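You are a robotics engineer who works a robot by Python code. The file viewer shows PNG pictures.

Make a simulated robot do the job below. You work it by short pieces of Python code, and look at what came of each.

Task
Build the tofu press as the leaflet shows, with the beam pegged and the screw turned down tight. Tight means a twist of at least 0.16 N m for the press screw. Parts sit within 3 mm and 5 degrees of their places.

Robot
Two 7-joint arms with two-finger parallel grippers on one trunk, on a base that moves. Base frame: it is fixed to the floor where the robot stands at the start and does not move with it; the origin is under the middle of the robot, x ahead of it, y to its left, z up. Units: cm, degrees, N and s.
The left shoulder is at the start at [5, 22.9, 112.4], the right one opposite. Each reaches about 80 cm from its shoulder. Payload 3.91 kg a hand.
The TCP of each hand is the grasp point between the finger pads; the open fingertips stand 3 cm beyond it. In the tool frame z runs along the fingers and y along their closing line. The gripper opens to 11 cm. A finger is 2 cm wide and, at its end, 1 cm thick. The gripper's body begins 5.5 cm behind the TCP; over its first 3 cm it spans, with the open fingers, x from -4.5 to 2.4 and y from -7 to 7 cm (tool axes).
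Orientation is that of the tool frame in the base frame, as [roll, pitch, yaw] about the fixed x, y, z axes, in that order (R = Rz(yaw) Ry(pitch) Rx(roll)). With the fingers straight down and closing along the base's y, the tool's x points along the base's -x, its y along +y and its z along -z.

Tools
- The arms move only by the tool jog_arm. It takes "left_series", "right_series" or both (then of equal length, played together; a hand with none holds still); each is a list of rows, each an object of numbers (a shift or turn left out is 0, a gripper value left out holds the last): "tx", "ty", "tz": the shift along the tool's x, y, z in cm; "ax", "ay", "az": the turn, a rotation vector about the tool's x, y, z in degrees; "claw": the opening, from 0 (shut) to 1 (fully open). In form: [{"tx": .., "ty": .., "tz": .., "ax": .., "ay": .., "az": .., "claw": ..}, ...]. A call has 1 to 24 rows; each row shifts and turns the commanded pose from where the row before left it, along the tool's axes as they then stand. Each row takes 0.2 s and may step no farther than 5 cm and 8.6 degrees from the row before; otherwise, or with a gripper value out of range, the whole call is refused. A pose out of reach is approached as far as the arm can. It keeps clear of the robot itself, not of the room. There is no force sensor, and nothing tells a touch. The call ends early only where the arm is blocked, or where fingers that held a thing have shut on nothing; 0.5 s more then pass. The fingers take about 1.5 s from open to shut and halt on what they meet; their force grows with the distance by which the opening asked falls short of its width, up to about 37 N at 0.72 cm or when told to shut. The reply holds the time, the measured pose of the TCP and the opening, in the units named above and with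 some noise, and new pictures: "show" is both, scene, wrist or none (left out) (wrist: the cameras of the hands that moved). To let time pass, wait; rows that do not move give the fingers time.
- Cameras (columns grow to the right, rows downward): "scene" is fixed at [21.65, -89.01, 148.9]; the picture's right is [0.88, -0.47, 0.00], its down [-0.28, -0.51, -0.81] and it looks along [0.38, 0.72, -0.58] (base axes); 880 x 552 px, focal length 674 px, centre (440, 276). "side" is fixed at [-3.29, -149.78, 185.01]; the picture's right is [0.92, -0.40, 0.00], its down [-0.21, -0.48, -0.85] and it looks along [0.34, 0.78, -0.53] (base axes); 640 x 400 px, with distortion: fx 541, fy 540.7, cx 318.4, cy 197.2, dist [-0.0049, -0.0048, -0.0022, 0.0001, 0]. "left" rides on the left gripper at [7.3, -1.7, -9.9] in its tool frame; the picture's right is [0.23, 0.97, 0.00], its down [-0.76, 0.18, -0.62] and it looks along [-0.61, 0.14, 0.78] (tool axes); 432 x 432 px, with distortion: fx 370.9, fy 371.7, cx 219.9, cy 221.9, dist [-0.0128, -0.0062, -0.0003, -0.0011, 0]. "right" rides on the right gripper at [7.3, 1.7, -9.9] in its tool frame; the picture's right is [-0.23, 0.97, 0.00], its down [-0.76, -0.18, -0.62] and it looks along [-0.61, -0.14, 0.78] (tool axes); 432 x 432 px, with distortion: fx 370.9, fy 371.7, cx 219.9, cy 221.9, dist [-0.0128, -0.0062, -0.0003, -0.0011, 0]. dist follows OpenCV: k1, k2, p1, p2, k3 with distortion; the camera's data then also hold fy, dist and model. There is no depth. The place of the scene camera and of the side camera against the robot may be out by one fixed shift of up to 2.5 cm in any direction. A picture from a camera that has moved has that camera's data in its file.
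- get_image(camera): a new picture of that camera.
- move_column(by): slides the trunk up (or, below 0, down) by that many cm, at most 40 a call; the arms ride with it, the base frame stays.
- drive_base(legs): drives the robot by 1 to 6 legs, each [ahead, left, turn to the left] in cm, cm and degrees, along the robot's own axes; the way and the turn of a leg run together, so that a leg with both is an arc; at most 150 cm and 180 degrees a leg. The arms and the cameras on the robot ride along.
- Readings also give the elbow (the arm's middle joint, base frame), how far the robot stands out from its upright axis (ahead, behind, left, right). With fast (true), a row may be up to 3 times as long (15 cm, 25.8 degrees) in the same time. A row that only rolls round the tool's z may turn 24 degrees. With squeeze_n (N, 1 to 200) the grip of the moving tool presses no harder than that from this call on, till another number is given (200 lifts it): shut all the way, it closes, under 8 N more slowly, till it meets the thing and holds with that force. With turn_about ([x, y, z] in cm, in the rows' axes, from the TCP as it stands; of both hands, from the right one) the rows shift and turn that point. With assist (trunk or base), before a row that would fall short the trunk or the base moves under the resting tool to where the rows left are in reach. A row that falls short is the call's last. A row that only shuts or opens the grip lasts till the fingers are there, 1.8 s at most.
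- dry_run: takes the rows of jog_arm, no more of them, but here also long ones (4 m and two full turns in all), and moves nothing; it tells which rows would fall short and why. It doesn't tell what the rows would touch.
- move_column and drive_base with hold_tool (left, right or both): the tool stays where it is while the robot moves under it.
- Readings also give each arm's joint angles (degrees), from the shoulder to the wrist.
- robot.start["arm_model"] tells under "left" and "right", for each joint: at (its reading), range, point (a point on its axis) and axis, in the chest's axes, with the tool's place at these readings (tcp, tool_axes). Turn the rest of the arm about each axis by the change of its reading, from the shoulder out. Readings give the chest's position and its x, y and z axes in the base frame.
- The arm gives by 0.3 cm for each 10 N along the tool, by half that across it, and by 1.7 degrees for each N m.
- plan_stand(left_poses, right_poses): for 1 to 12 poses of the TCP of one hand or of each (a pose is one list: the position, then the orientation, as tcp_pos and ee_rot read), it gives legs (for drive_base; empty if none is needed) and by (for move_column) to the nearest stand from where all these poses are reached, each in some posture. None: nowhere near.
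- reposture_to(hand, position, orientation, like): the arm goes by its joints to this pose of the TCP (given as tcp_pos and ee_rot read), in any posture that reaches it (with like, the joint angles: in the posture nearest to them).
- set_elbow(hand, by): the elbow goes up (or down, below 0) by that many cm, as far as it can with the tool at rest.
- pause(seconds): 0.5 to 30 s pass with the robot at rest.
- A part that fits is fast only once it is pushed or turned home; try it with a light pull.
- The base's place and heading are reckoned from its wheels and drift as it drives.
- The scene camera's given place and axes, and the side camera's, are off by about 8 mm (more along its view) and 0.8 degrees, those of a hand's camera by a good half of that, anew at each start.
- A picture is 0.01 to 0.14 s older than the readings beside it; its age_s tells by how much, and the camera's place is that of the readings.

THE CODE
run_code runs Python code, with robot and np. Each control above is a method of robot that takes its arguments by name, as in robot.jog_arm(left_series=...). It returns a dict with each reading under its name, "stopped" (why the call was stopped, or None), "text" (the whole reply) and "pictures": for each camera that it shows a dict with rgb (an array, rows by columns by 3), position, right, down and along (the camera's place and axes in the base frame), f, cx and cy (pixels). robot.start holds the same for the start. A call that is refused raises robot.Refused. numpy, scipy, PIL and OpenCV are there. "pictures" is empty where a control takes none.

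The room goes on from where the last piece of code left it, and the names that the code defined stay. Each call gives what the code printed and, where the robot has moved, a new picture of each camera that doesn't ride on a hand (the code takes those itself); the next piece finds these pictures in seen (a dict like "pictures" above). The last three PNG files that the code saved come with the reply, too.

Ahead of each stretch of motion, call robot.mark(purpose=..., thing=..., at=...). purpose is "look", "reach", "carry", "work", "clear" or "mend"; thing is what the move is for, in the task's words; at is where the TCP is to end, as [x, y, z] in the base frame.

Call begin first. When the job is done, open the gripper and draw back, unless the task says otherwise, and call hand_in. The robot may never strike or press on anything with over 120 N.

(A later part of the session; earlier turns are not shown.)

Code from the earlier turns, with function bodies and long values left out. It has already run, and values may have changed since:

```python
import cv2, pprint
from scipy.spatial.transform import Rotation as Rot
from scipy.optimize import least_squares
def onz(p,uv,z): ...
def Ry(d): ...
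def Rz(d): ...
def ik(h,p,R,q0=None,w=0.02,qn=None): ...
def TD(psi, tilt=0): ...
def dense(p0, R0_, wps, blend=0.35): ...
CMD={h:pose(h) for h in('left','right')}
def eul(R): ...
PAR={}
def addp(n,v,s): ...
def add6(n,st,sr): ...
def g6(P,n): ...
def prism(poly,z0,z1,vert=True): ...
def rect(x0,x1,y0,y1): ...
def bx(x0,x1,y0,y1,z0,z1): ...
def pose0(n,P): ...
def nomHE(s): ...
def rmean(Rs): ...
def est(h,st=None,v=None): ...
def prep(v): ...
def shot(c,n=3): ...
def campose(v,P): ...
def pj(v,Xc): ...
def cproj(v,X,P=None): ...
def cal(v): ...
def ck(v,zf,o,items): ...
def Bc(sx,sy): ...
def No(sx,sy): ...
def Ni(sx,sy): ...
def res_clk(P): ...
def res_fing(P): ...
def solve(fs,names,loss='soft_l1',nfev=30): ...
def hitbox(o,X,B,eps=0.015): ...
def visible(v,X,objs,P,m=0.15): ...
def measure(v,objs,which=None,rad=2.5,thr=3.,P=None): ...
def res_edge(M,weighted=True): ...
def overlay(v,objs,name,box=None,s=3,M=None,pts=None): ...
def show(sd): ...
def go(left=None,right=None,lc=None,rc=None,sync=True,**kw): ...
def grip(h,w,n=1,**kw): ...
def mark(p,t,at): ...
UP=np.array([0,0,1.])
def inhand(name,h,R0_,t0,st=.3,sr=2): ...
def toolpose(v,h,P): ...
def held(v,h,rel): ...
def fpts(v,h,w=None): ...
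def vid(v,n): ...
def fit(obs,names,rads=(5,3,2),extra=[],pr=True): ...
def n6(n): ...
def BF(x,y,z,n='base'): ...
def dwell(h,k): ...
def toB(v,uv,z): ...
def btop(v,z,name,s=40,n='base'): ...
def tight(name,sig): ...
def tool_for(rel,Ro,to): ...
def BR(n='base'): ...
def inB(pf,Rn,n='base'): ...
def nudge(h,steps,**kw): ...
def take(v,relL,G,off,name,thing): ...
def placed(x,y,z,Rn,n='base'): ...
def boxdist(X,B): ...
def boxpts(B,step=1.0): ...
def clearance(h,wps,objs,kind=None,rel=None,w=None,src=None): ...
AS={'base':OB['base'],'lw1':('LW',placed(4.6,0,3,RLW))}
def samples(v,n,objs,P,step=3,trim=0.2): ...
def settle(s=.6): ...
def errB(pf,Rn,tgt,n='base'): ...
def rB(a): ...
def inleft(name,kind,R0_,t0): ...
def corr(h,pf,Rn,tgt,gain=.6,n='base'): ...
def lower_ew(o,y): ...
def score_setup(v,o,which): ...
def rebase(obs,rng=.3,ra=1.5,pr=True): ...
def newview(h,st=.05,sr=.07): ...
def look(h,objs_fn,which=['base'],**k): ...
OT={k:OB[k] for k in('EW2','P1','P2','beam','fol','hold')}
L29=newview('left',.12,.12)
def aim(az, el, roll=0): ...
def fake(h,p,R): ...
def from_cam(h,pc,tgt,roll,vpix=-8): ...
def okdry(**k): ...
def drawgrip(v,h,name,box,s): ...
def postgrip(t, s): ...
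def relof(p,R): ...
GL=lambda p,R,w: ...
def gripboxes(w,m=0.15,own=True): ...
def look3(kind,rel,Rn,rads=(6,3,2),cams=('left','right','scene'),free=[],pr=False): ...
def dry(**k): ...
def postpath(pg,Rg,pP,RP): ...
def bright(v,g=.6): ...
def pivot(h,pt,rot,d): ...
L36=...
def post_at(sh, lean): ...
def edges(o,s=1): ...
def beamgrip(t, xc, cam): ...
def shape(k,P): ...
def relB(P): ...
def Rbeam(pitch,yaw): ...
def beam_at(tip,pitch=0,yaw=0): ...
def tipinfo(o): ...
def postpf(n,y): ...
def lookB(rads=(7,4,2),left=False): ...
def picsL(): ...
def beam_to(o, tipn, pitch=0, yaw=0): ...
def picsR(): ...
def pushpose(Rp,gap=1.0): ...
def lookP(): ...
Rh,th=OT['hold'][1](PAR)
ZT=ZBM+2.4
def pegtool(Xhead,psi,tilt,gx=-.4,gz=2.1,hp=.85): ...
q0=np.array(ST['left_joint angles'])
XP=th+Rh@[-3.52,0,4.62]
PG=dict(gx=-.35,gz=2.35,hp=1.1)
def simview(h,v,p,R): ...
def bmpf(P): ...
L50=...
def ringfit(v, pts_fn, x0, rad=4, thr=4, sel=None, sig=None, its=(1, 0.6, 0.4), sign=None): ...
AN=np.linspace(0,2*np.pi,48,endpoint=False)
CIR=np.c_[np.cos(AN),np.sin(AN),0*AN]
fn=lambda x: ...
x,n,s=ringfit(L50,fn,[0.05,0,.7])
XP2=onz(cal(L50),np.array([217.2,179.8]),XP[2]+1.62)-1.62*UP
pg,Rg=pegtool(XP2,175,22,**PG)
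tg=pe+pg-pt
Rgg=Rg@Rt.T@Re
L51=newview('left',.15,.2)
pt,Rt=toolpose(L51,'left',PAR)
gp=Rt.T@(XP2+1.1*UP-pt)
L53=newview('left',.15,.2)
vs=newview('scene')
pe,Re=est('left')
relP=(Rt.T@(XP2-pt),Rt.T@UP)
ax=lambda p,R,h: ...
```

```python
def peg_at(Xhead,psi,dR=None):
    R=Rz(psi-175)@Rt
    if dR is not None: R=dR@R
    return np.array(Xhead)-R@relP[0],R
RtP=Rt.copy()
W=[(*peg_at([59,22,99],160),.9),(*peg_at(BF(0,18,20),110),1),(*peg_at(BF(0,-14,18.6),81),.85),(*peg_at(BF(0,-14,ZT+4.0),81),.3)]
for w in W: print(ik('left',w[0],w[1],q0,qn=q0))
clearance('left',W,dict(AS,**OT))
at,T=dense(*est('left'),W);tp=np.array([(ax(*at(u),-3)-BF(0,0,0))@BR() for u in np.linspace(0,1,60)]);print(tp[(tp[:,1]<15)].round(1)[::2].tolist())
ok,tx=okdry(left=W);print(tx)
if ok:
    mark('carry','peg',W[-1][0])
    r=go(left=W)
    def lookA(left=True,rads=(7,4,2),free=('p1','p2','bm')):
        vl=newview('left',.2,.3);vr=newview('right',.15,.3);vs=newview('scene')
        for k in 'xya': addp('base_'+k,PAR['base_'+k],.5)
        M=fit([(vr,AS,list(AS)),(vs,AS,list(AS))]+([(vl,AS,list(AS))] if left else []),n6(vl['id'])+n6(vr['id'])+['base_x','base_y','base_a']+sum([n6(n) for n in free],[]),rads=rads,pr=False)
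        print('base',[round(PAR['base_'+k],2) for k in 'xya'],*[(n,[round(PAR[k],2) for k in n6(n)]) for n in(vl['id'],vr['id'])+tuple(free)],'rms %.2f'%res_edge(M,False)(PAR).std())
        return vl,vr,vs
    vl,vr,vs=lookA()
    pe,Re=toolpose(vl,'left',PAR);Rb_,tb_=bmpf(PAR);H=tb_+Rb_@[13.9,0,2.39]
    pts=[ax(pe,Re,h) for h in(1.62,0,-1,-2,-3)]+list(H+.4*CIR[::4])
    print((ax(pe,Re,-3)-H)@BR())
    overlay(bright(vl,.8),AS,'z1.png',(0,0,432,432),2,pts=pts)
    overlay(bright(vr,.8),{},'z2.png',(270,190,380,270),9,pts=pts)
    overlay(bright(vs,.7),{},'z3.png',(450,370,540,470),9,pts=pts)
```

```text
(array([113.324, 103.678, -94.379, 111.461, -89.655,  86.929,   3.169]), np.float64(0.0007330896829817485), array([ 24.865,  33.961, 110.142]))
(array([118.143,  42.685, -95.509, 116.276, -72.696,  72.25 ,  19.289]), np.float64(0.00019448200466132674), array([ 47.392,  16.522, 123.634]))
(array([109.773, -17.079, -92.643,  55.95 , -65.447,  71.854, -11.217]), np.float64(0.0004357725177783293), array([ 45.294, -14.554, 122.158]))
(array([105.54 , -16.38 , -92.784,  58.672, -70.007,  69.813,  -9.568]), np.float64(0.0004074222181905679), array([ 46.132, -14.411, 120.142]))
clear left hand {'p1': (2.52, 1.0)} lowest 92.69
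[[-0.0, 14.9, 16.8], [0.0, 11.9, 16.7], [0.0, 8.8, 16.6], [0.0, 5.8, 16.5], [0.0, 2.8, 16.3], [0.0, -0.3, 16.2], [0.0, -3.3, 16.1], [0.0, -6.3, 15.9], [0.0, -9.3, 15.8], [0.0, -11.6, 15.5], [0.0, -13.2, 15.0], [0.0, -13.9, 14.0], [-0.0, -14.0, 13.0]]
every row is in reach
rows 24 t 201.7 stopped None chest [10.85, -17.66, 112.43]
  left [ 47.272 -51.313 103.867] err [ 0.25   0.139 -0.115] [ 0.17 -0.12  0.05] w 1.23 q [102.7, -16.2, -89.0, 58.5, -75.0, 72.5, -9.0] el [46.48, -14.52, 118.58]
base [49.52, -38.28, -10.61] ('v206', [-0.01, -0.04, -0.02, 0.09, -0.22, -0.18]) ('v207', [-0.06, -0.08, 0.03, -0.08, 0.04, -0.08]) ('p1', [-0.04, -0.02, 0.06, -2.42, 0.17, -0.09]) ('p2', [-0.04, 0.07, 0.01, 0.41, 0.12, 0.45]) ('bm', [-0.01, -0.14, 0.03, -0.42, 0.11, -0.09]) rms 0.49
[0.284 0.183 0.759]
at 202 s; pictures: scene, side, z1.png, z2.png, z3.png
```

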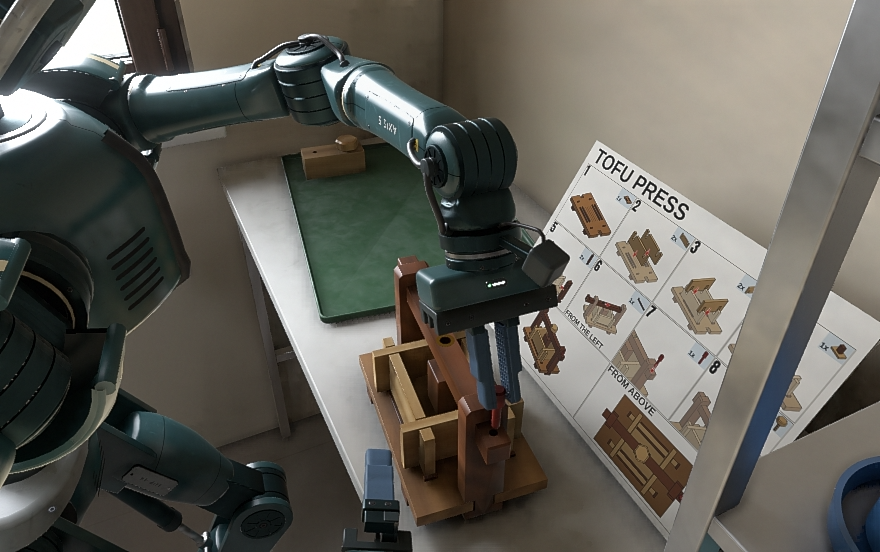

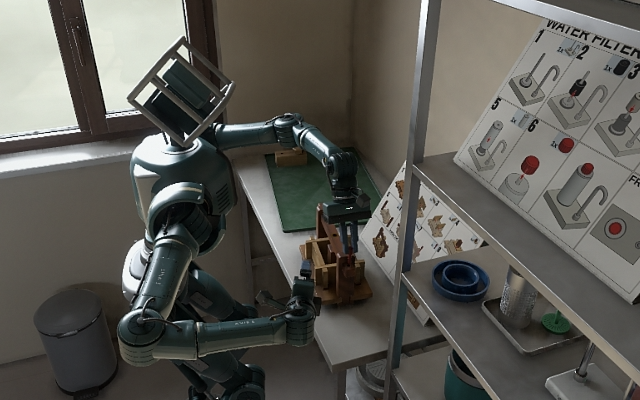

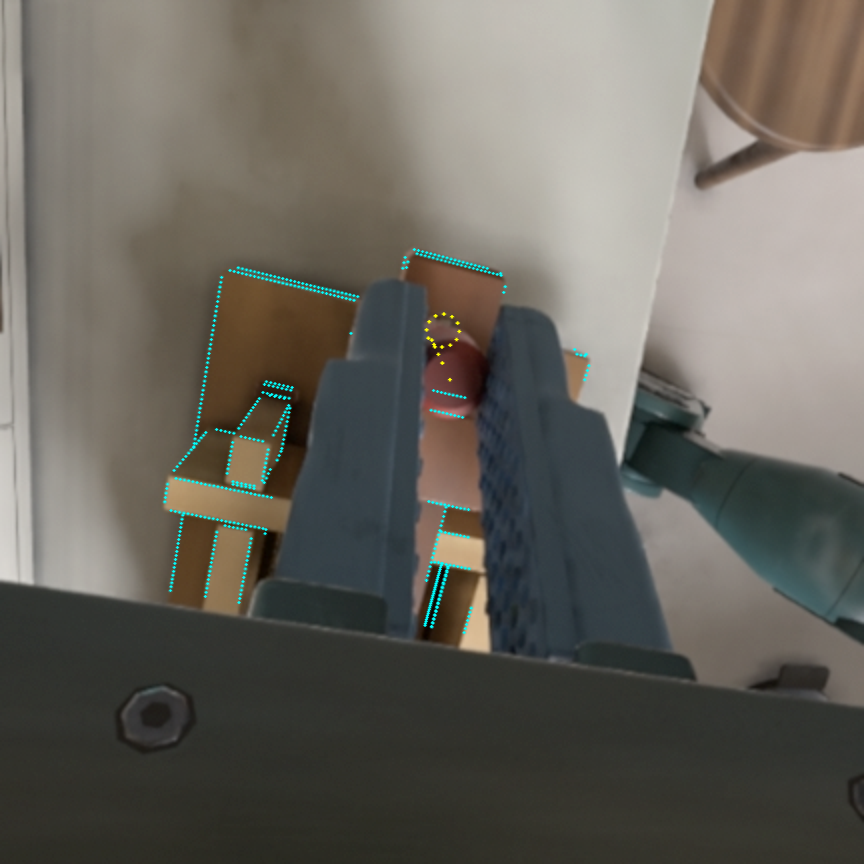

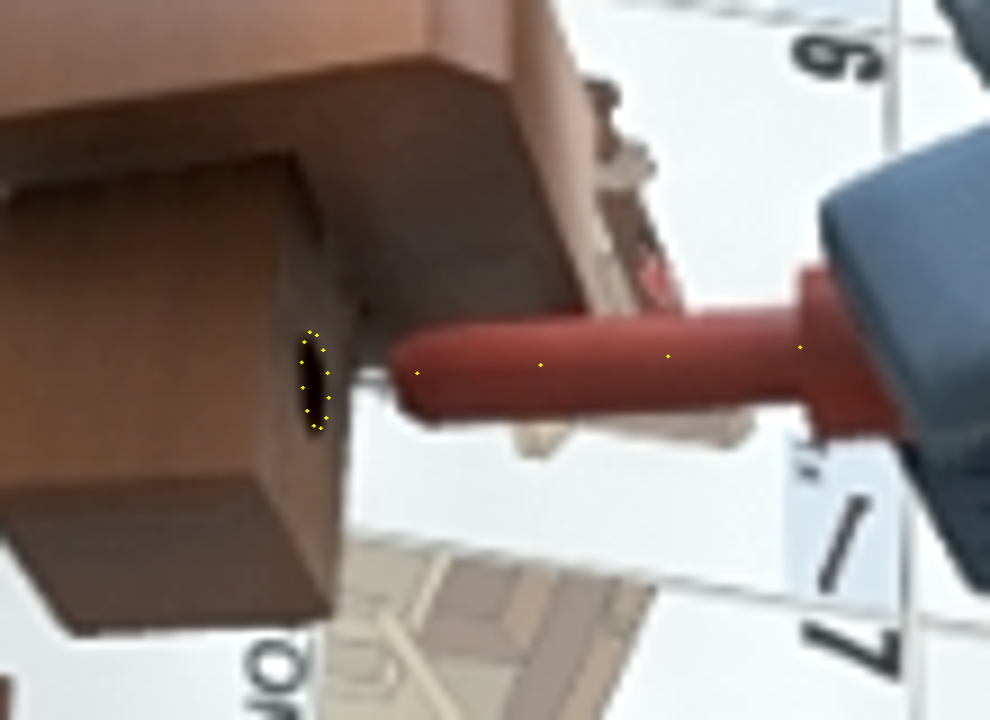

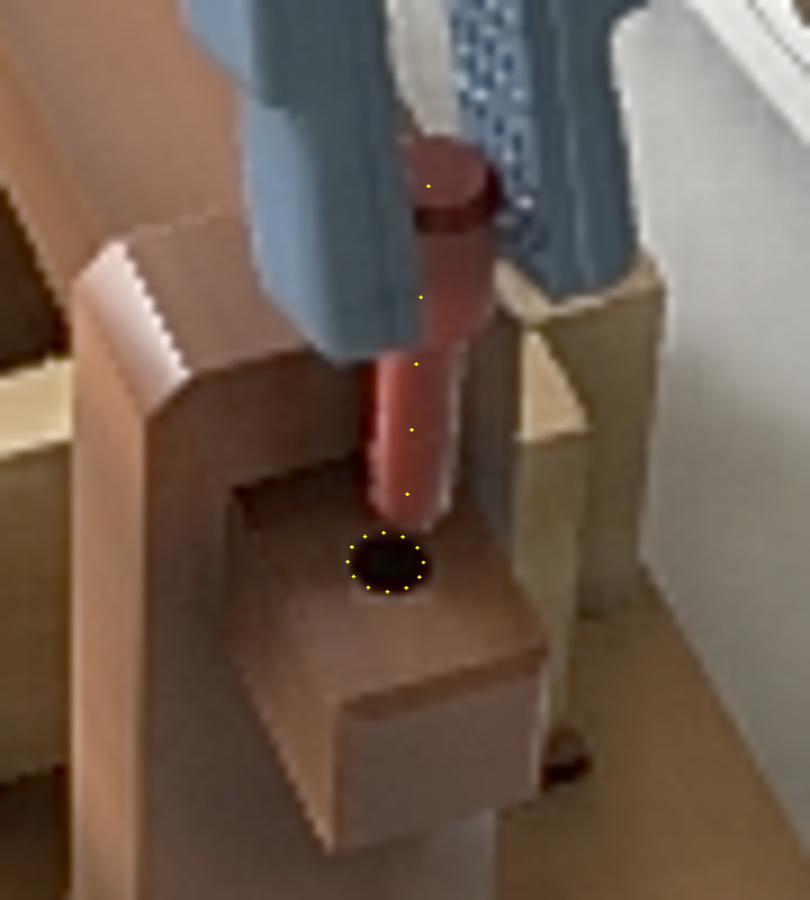

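```python
def lookG(left=True):
    global vl,vr,vs,H
    vl,vr,vs=lookA(left)
    pe,Re=toolpose(vl,'left',PAR);Rb_,tb_=bmpf(PAR);H=tb_+Rb_@[13.9,0,2.39]
    pts=[ax(pe,Re,h) for h in(1.62,0,-1,-2,-3.2)]+list(H+.42*CIR[::4])
    print('tip',((ax(pe,Re,-3.2)-H)@BR()).round(2),'head',((ax(pe,Re,0)-H)@BR()).round(2))
    overlay(bright(vr,.7),{},'z2.png',(250,190,380,270),8,pts=pts)
    overlay(bright(vs,.7),{},'z3.png',(450,370,540,470),9,pts=pts)
d=BR()@[-.29,-.18,-.35]
mark('carry','peg',CMD['left'][0]+d)
r=nudge('left',[(d,.07)])
lookG()
```

```text
rows 2 t 202.4 stopped None chest [10.85, -17.67, 112.42]
  left [ 46.924 -51.332 103.548] err [ 0.221  0.243 -0.084] [ 0.12 -0.11  0.08] w 1.23 q [102.5, -16.1, -89.2, 59.3, -75.3, 72.0, -8.3] el [46.55, -14.2, 118.87]
base [49.52, -38.28, -10.55] ('v208', [0.21, -0.15, -0.08, 0.49, 0.28, 0.11]) ('v209', [-0.04, -0.09, 0.02, -0.09, 0.01, -0.02]) ('p1', [-0.02, -0.02, 0.06, -2.38, -0.09, 0.37]) ('p2', [-0.04, 0.07, 0.01, 0.29, 0.15, 0.5]) ('bm', [-0.02, -0.19, 0.05, -0.51, -0.34, -0.37]) rms 0.51
tip [0.2  0.11 0.1 ] head [0.21 0.08 3.3 ]
at 202 s; pictures: scene, side, z2.png, z3.png
```

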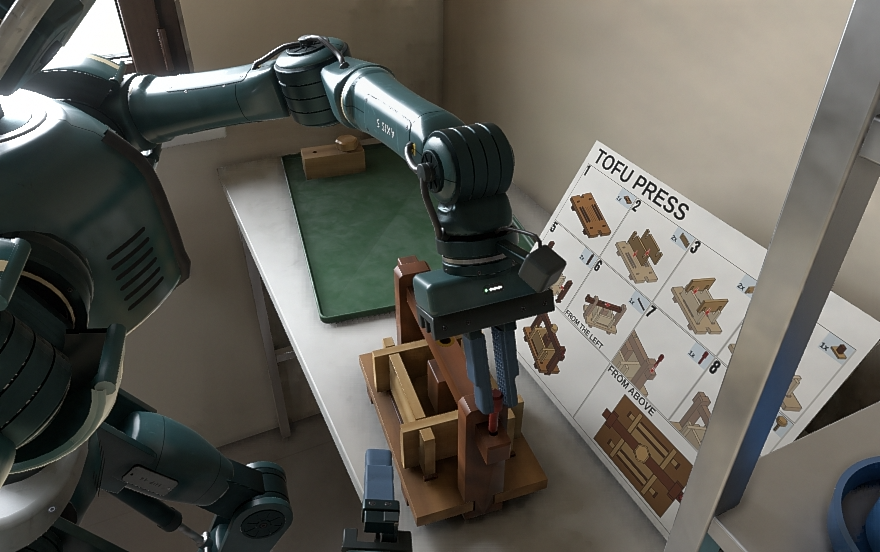

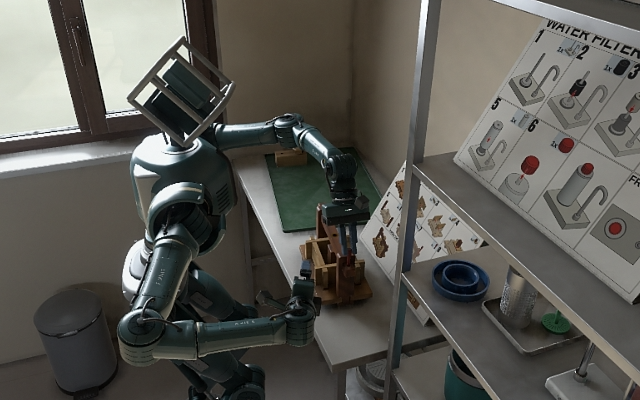

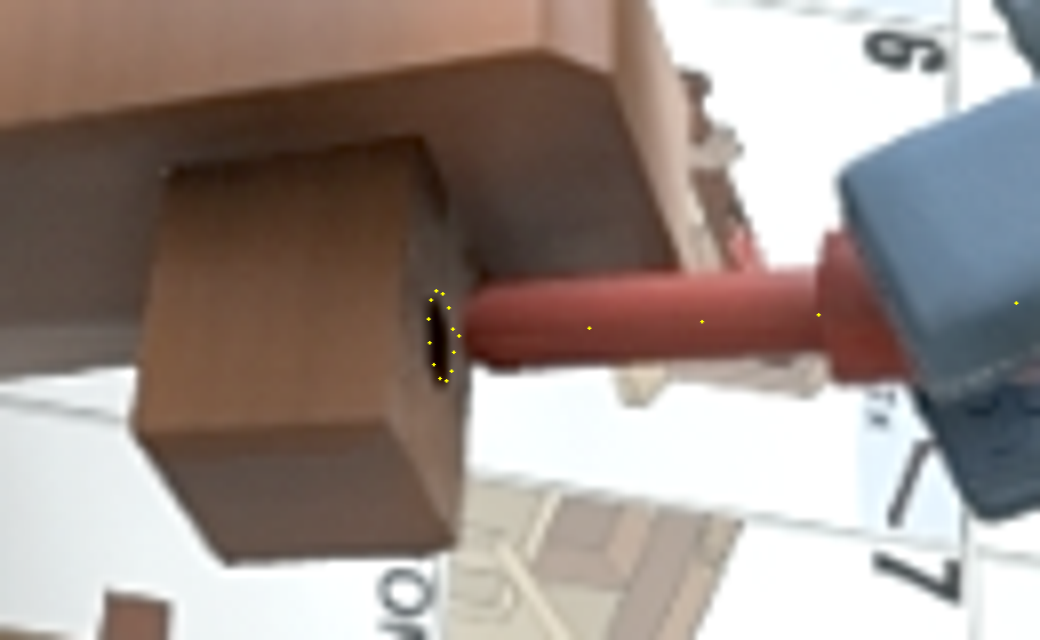

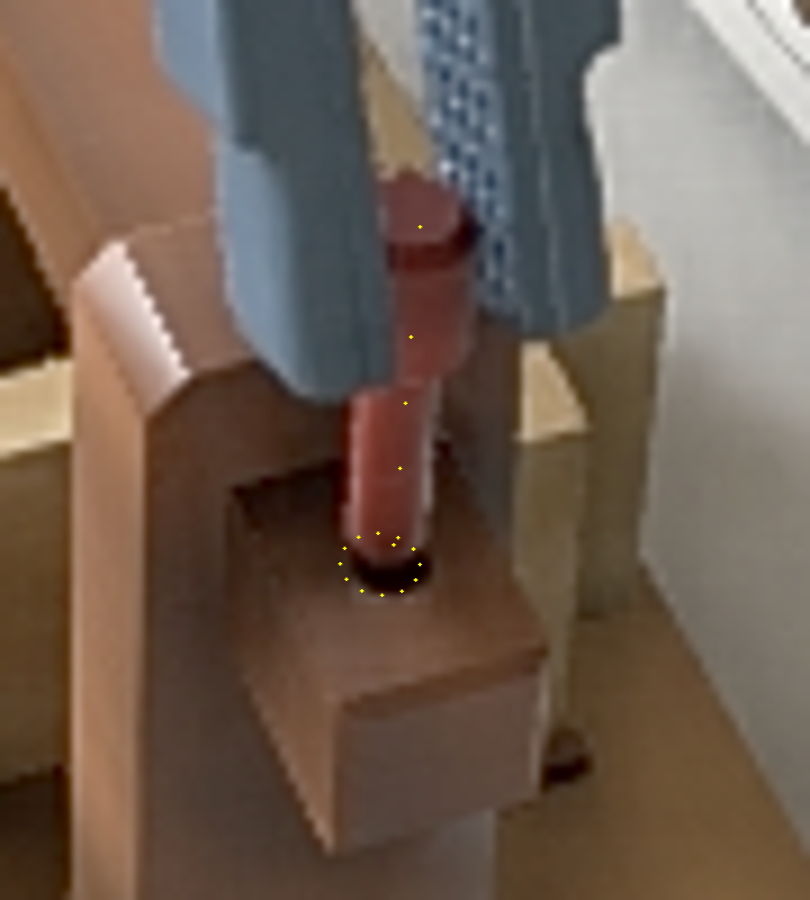

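```python
mark('work','peg',CMD['left'][0]+BR()@[0,-.17,-1.3])
r=nudge('left',[(BR()@[.02,-.17,-.08],.05),(BR()@[0,0,-1.2],.09)])
for k,v in zip(n6('bm'),[-0.01,-0.11,0.04,-0.3,0.03,0.03]): PAR[k]=v
lookG(False)
```

```text
rows 4 t 203.5 stopped None chest [10.85, -17.67, 112.42]
  left [ 46.869 -51.516 102.322] err [ 0.177  0.23  -0.029] [ 0.18 -0.08  0.06] w 1.23 q [101.4, -16.3, -90.1, 59.6, -75.9, 71.0, -8.1] el [46.42, -14.51, 118.43]
base [49.52, -38.28, -10.62] ('v210', [0.0, 0.0, 0.0, 0.0, 0.0, 0.0]) ('v211', [-0.08, -0.08, 0.04, -0.1, 0.02, -0.09]) ('p1', [-0.05, -0.02, 0.02, -0.19, 0.2, -0.26]) ('p2', [-0.04, 0.06, 0.02, 0.58, 0.12, 0.37]) ('bm', [-0.05, -0.16, 0.0, -0.2, -0.02, -0.16]) rms 0.48
tip [ 0.01 -0.04 -0.88] head [ 0.   -0.05  2.32]
at 204 s; pictures: scene, side, z2.png, z3.png
```

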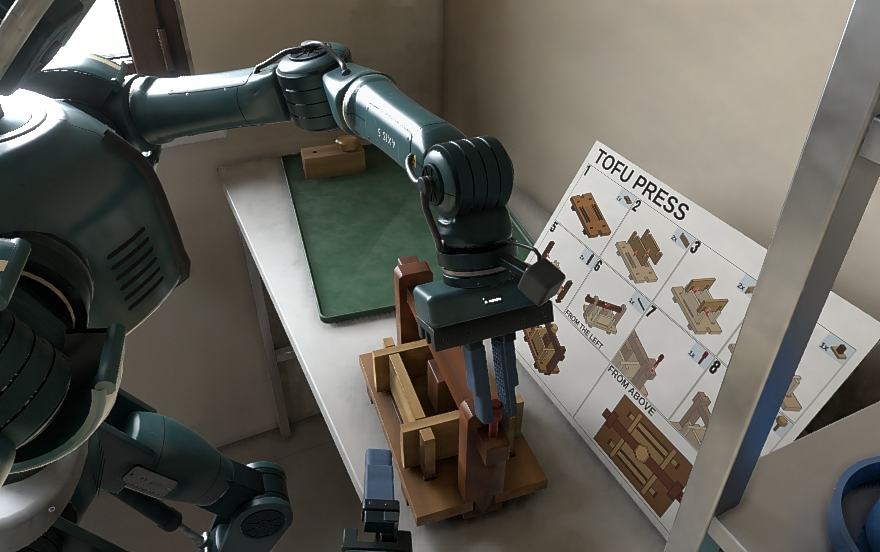

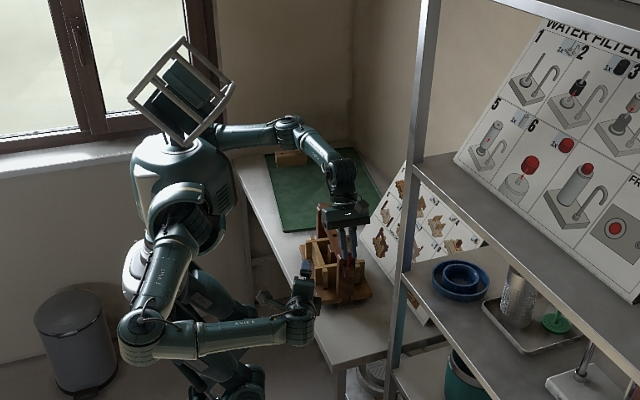

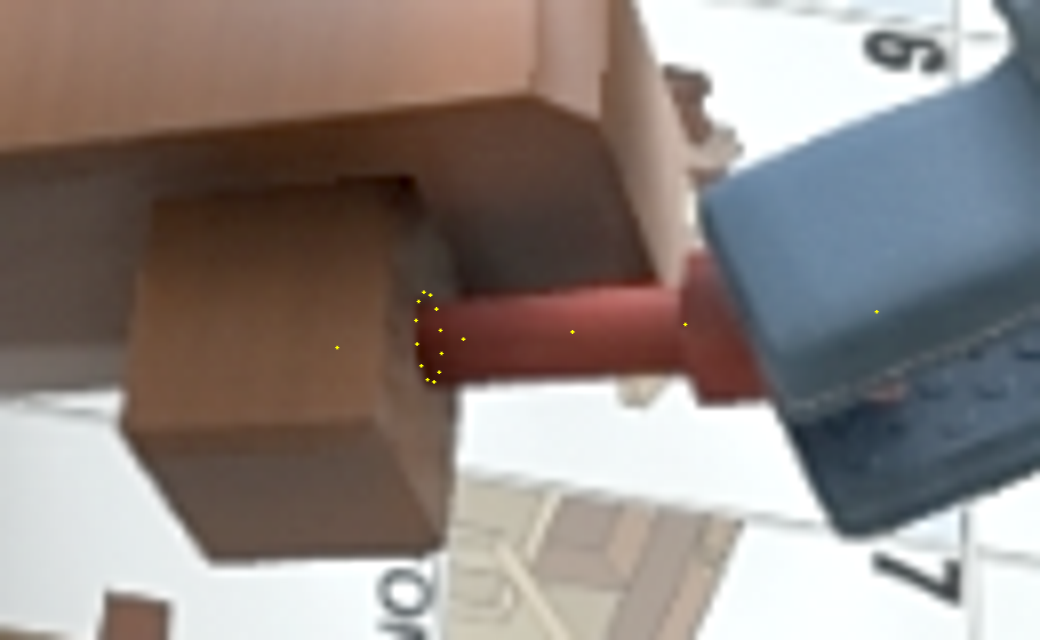

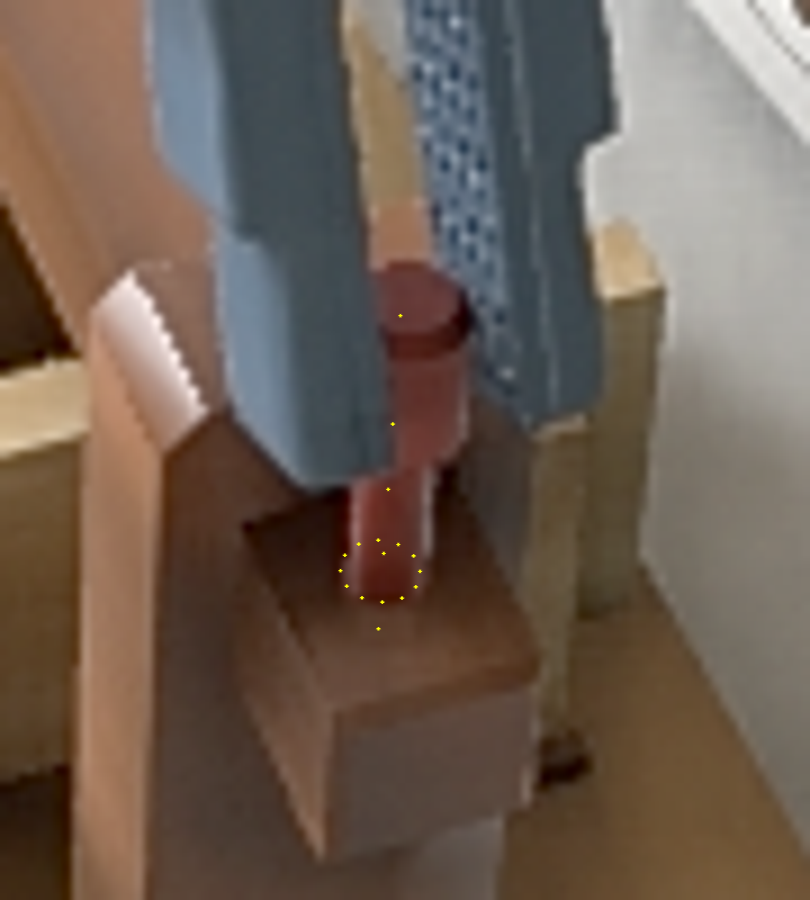

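```python
mark('work','peg',CMD['left'][0]+BR()@[0,.04,-2.33])
r=nudge('left',[(BR()@[0,.04,-1.9],.15),(BR()@[0,0,-.43],.06)])
lookG(False)
overlay(bright(vr,.7),{},'z1.png',(230,170,360,280),7)
```

```text
rows 5 t 204.9 stopped None chest [10.84, -17.67, 112.43]
  left [ 46.966 -51.46   99.95 ] err [ 0.267  0.246 -0.072] [ 0.19 -0.08  0.04] w 1.23 q [99.1, -16.0, -91.9, 60.6, -77.3, 68.8, -7.9] el [46.71, -14.26, 117.13]
base [49.51, -38.28, -10.61] ('v212', [0.0, 0.0, 0.0, 0.0, 0.0, 0.0]) ('v213', [-0.08, -0.06, 0.03, -0.1, 0.02, -0.11]) ('p1', [-0.03, -0.02, 0.02, -0.17, 0.12, 0.14]) ('p2', [-0.04, 0.05, 0.01, 0.41, 0.13, 0.44]) ('bm', [0.0, -0.13, 0.0, -0.26, -0.06, 0.02]) rms 0.47
tip [-0.02  0.02 -3.28] head [-0.03  0.01 -0.08]
at 205 s; pictures: scene, side, z2.png, z3.png, z1.png
```

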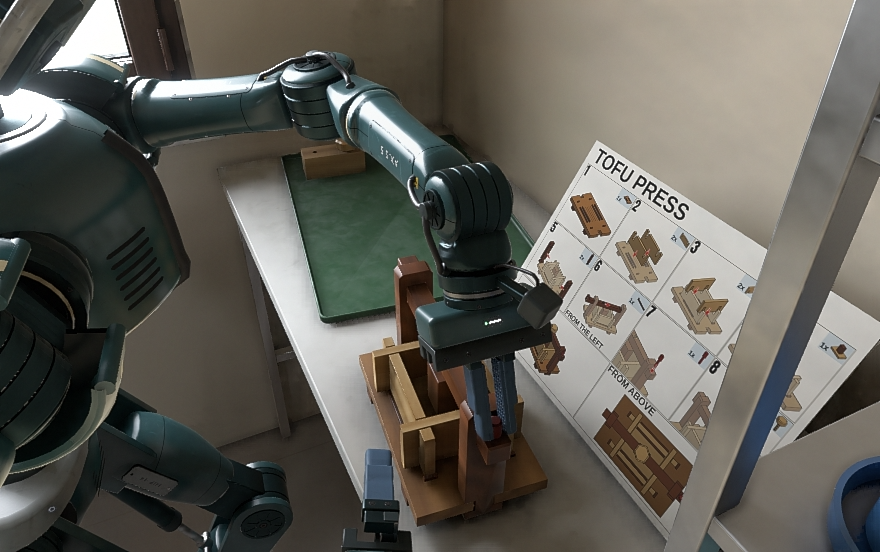

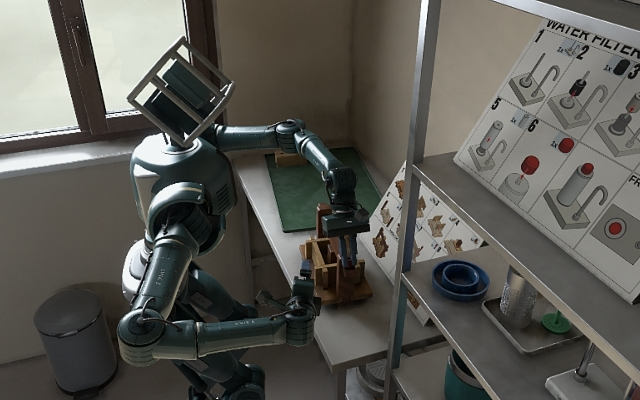

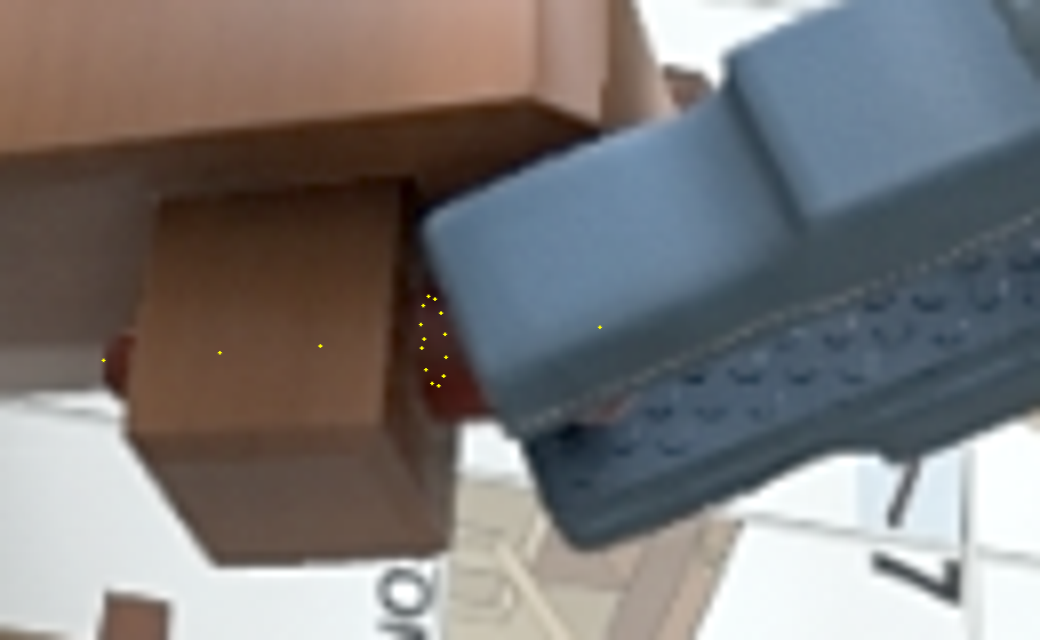

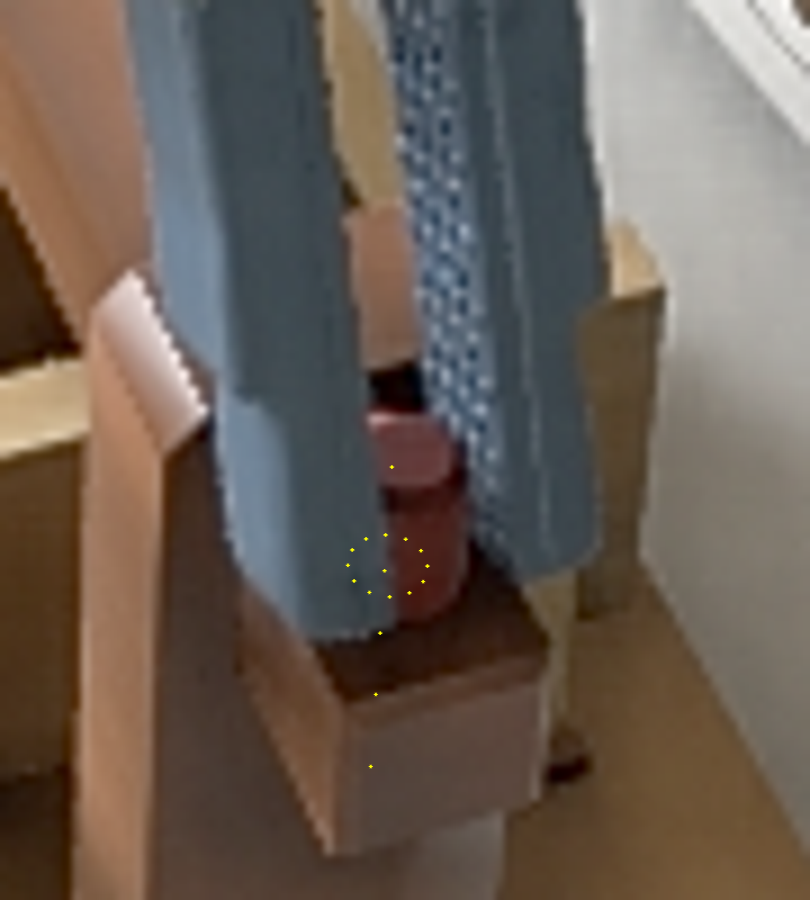

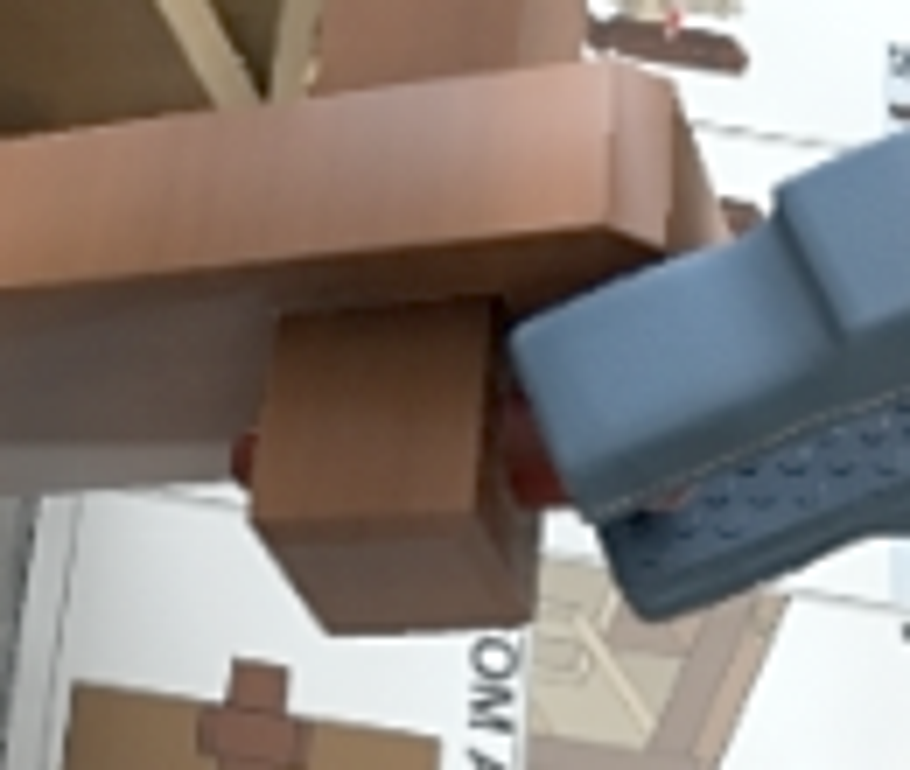

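```python
AN2=np.linspace(0,2*np.pi,96,endpoint=False)
def hexring(c,r0,a,ph): 
    rr=r0+a*np.cos(6*(AN2-np.radians(ph)));return np.array(c)+np.c_[rr*np.cos(AN2),rr*np.sin(AN2),0*rr]
def multiring(views,fn,x0,sig,rad=5):
    x=np.array(x0,float)
    for f in(1,.6,.4):
        D=[]
        for v in views:
            X=fn(x);uv=cproj(v,X);d=np.roll(uv,-1,0)-np.roll(uv,1,0);d/=np.linalg.norm(d,axis=1)[:,None];nr=np.c_[-d[:,1],d[:,0]]
            o=np.arange(-rad*f-1,rad*f+1.01,.25);q=(uv[:,None]+o[None,:,None]*nr[:,None]-.5).astype(np.float32)
            pr=cv2.remap(v['imf'],q[...,0],q[...,1],cv2.INTER_CUBIC);g=np.linalg.norm(pr[:,4:]-pr[:,:-4],axis=2);j=g.argmax(1);gm=g.max(1)
            ok=(gm>2.5)&(j>0)&(j<g.shape[1]-1)&visible(v,X,{},PAR);D.append((v,uv+o[2:-2][j][:,None]*nr,nr,ok))
        r=least_squares(lambda x:np.r_[np.concatenate([((cproj(v,fn(x))-m)*nr).sum(1)[ok] for v,m,nr,ok in D]),(x-x0)/np.array(sig)],x,loss='soft_l1',f_scale=.4);x=r.x
    return x,[d[3].sum() for d in D],r.fun.std()
c0=th+Rh@[3,0,6.9]
cs=onz(cal(L36),np.array([[185,127],[327,275],[310,430],[130,462]])/3.5+[0,30],c0[2]);print(cs-c0,np.degrees(np.arctan2(*(cs-c0)[:,[1,0]].T)))
ph0=np.degrees(np.arctan2(*(cs-c0)[0,[1,0]]))
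fn=lambda x:hexring(x[:3],*x[3:])
x,n,s=multiring([L36,L50,L51,L29],fn,np.r_[c0,1.9,.1,ph0],[1,1,1,1,.2,20]);print(x,n,s,Rh.T@(x[:3]-th));KN=x
overlay(bright(L50,.8),{},'z1.png',(190,0,350,110),6,pts=fn(x))
overlay(bright(L29,.8),{},'z2.png',(90,240,210,330),7,pts=np.r_[fn(x),hexring(x[:3]-.3*UP,x[3]+.3,x[4]*1.15,x[5]),hexring(x[:3]-1.8*UP,x[3]+.3,x[4]*1.15,x[5])])
overlay(bright(L36,.8),{},'z3.png',(0,40,130,190),6,pts=np.r_[fn(x),hexring(x[:3]-.3*UP,x[3]+.3,x[4]*1.15,x[5])])
```

```text
[[ 1.829 -0.424  0.   ]
 [ 0.25  -1.917  0.   ]
 [-1.491 -1.676  0.   ]
 [-1.868  0.315  0.   ]] [ -13.037  -82.555 -131.646  170.442]
[ 66.594  31.497  89.231   1.873   0.088 -12.892] [np.int64(49), np.int64(51), np.int64(31), np.int64(36)] 1.062337764636814 [ 3.074 -0.019  6.842]
at 205 s; pictures: z1.png, z2.png, z3.png
```

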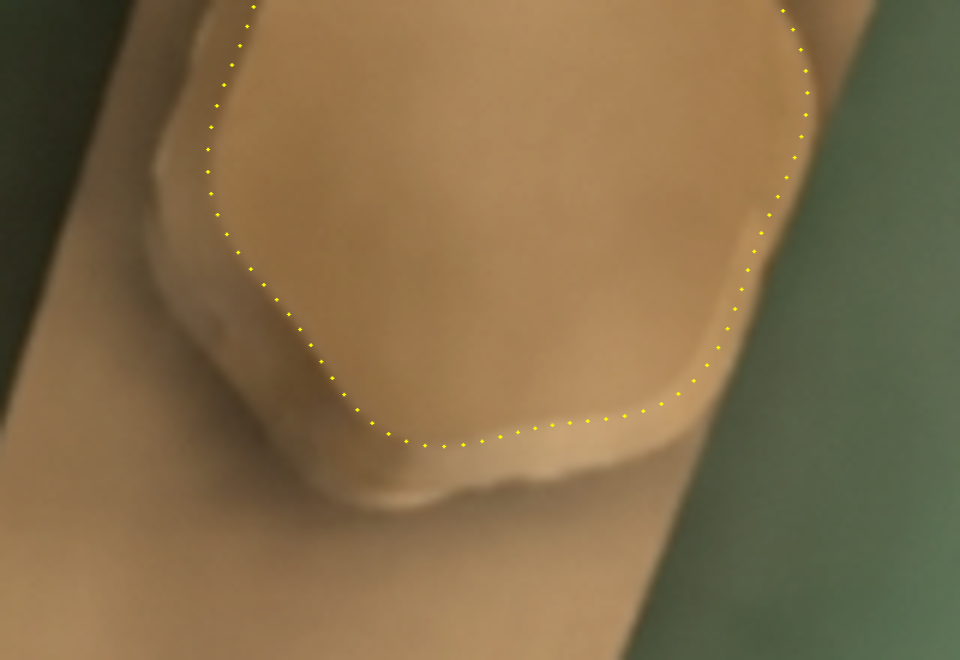

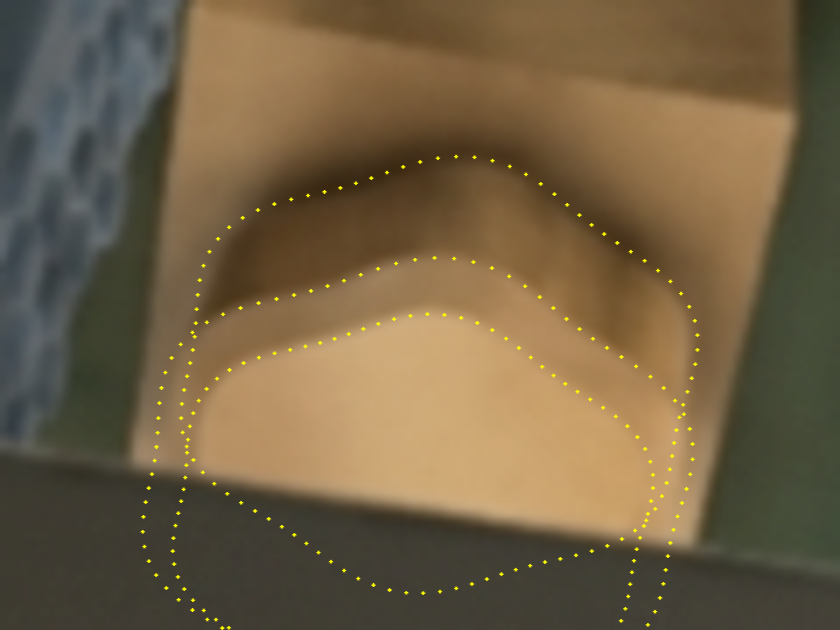

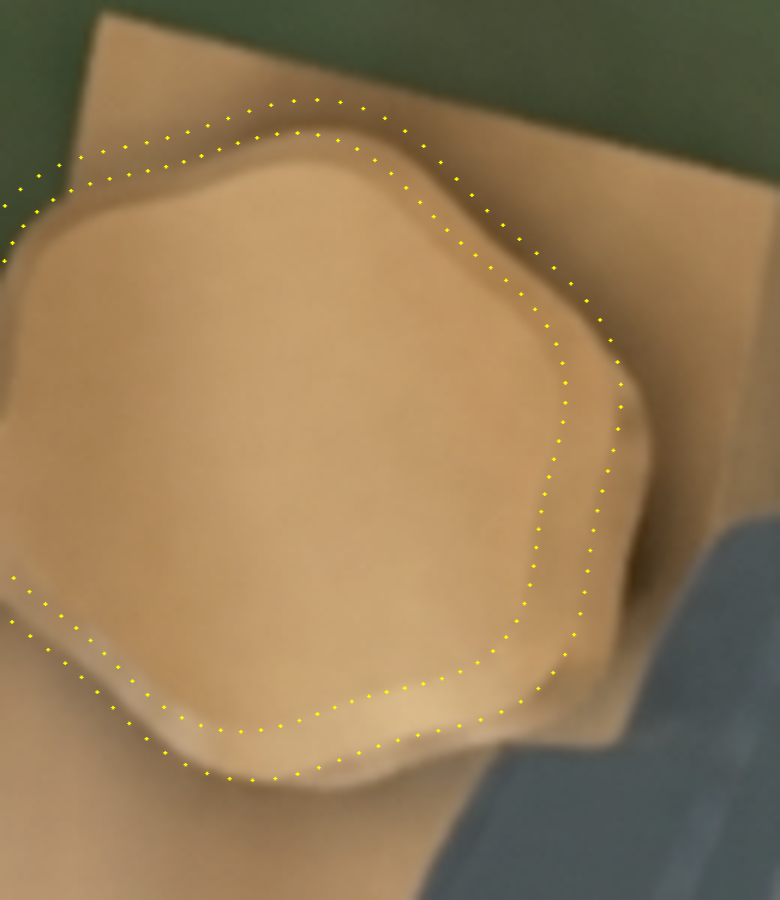

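```python
XK=th+Rh@[3.02,-.05,6.84]
pe,Re=est('left');Rk=TD(227.6);pk=XK+1.45*UP
W=[(pe+4*UP,Re,.5),(BF(0,12,20),TD(130,12),1),(pk+[-3,-8,8],TD(220),1),(pk+3.5*UP,Rk,.6)]
for w in W: print(ik('left',w[0],w[1],q0,qn=q0))
print(ik('left',pk+7*UP,Rk,q0,qn=q0))
clearance('left',W,dict(AS,**OT),w=6.5)
ok,tx=okdry(left=W+[(pk,Rk),(pk+7*UP,Rk)]);print(tx)
for psi in(250,240,-60,-85): print(psi,ik('left',BF(0,0,20),TD(psi),np.r_[q0[:6],psi-82],qn=np.r_[q0[:6],psi-82]))
if ok:
    mark('clear','peg',W[0][0])
    r=grip('left',2.8)
    mark('reach','screw',W[-1][0])
    r=go(left=W,lc=(6.5,.2))
    L54=newview('left',.15,.2)
    overlay(bright(L54,.8),OT,'z1.png',(0,0,432,432),2,pts=hexring(XK,1.8,.088,-12.4))
    vl,vr,vs=lookA(False)
    overlay(bright(vr,.7),{},'z2.png',(200,130,380,280),5)
```

```text
(array([105.567, -16.53 , -92.804,  58.593, -70.081,  69.976,  -9.453]), np.float64(0.0004098224622130539), array([ 46.083, -14.476, 120.148]))
(array([113.849,  23.835, -95.753, 106.026, -76.647,  79.709,  46.585]), np.float64(2.084788992241799e-05), array([ 50.304,   6.589, 124.025]))
(array([106.403,  83.434, -98.805,  87.555, -88.453,  97.559,  59.031]), np.float64(0.0005391063518682198), array([ 34.773,  31.293, 113.68 ]))
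(array([ 98.951,  80.094, -99.67 ,  67.114, -88.252,  89.81 ,  49.44 ]), np.float64(0.0005890610186978074), array([ 36.481,  30.452, 113.218]))
(array([104.299,  79.594, -99.544,  66.488, -89.453,  95.168,  49.256]), np.float64(0.0005843990189746031), array([ 36.608,  30.351, 113.959]))
clear left hand {'p1': (0.99, 0.0), 'p2': (3.1, 0.4), 'bm': (1.98, 0.0)} lowest 91.18
every row is in reach
250 (array([111.284,  -3.91 , -95.099,  73.552, -67.798,  89.962, 161.451]), np.float64(0.000258775808009605), array([ 48.421,  -8.235, 123.43 ]))
240 (array([111.284,  -3.909, -95.099,  73.552, -67.798,  89.962, 151.449]), np.float64(0.00025875904230711653), array([ 48.422,  -8.234, 123.43 ]))
-60 (array([ 111.284,   -3.919,  -95.099,   73.544,  -67.797,   89.962, -148.549]), np.float64(0.0002588705377922128), array([ 48.419,  -8.24 , 123.43 ]))
-85 (array([ 102.549,   -4.002,  -83.709,   73.555,  -79.395,   98.589, -171.   ]), np.float64(0.0016430352945499597), array([ 49.614,  -8.601, 119.321]))
grip left t 205.5 None w 2.81 moved [ 0.015 -0.003  0.022] [-0.01 -0.05  0.  ]
rows 24 t 210.8 stopped None chest [11.01, -17.74, 112.52]
  left [66.588 31.551 93.955] err [ 0.054  0.072 -0.224] [ 0.01  0.38 -0.06] w 6.54 q [113.3, 78.8, -118.9, 66.4, -83.5, 86.7, 48.7] el [36.68, 30.46, 114.82]
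base [49.51, -38.29, -10.63] ('v215', [0.0, 0.0, 0.0, 0.0, 0.0, 0.0]) ('v216', [-0.14, -0.06, -0.01, -0.06, -0.02, -0.12]) ('p1', [-0.02, -0.02, 0.02, -0.12, 0.12, 0.23]) ('p2', [-0.04, 0.06, 0.02, 0.5, 0.02, 0.47]) ('bm', [-0.0, -0.12, 0.01, -0.09, 0.03, 0.1]) rms 0.47
at 211 s; pictures: scene, side, z1.png, z2.png
```

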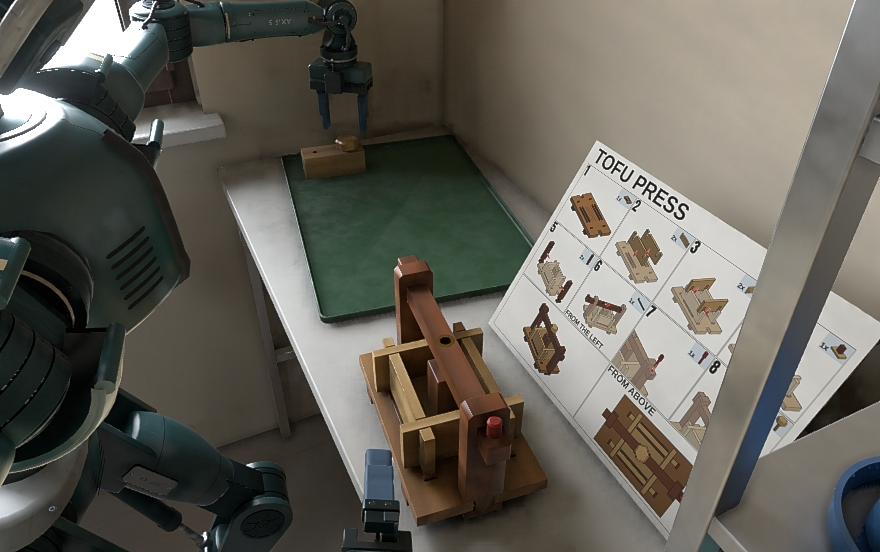

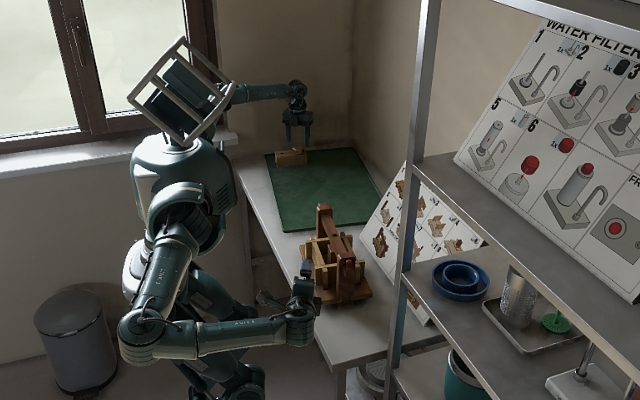

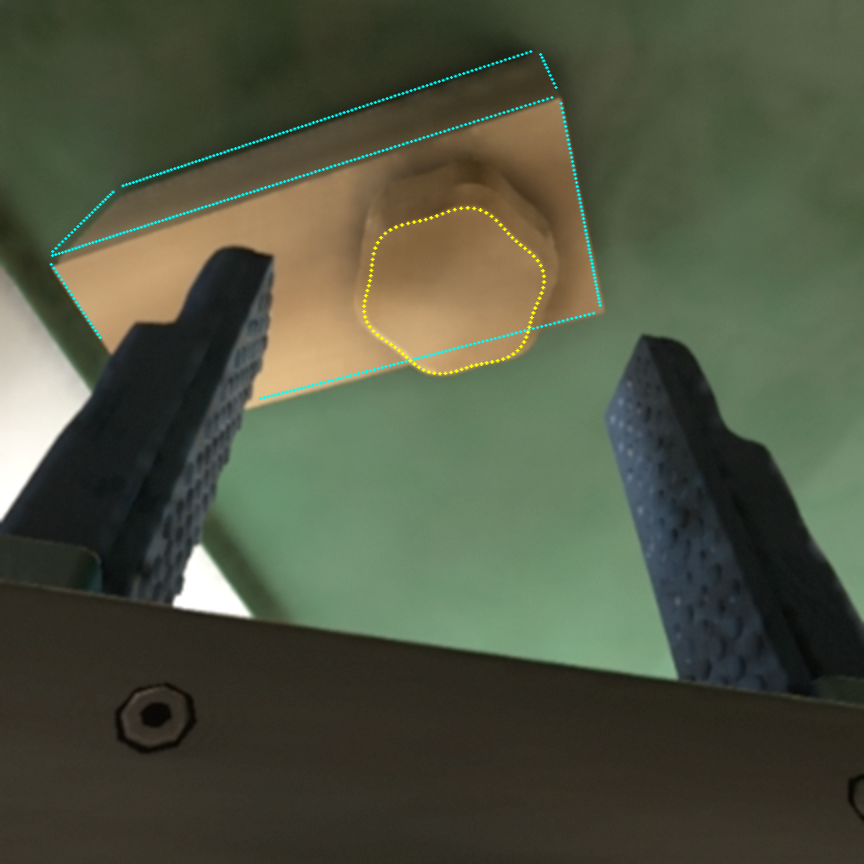

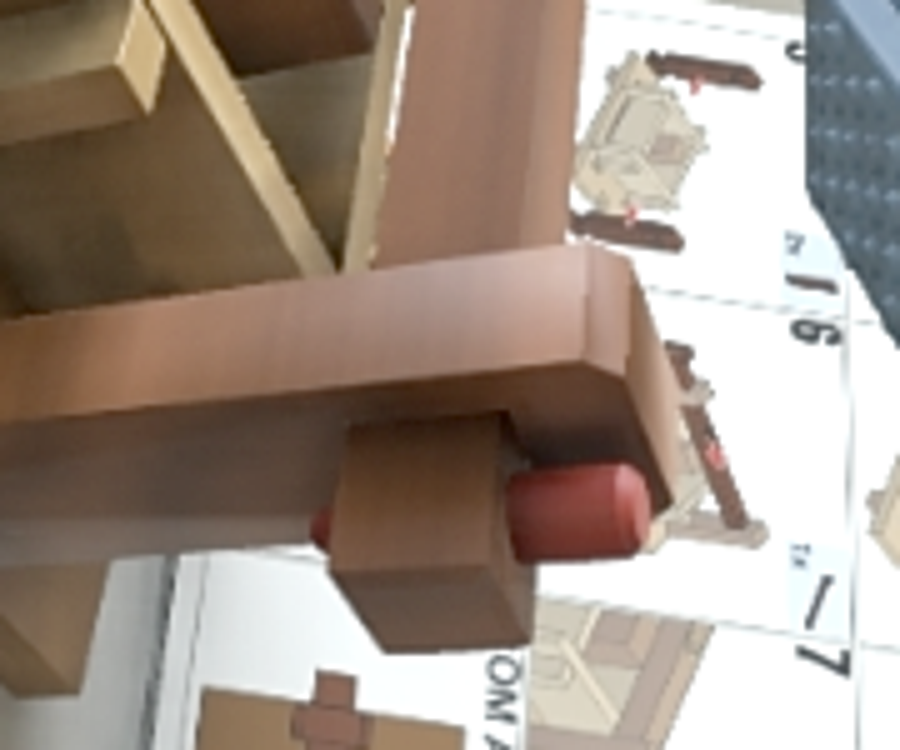

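```python
M=fit([(L54,OT,['hold'])],n6(L54['id']),pr=False);print([round(PAR[k],2) for k in n6(L54['id'])])
fn=lambda x:hexring(x[:3],*x[3:])
x,n,s=multiring([L54],fn,np.r_[XK,1.82,.088,-12.4],[1,1,.02,.1,.02,20],rad=3);print(x,n,s,Rh.T@(x[:3]-th))
def stretch(v,box,lo=1,hi=99):
    u=dict(v);a=v['rgb'].astype(float);c=a[box[1]:box[3],box[0]:box[2]];l,h=np.percentile(c,lo,axis=(0,1)),np.percentile(c,hi,axis=(0,1));u['rgb']=np.clip((a-l)/(h-l)*255,0,255).astype(np.uint8);return u
overlay(stretch(L54,(190,90,260,170)),{},'z1.png',(160,65,295,200),7,pts=np.r_[fn(x),hexring(x[:3]-.3*UP,x[3]+.3,x[4]*1.15,x[5]),hexring(x[:3]-1.8*UP,x[3]+.3,x[4]*1.15,x[5])][::2])
```

```text
[-0.04, 0.1, -0.04, -0.04, -0.15, -0.75]
[ 66.519  31.59   89.229   1.836   0.089 -12.823] [np.int64(75)] 0.45986779786945015 [2.981 0.055 6.84 ]
at 211 s; pictures: z1.png
```

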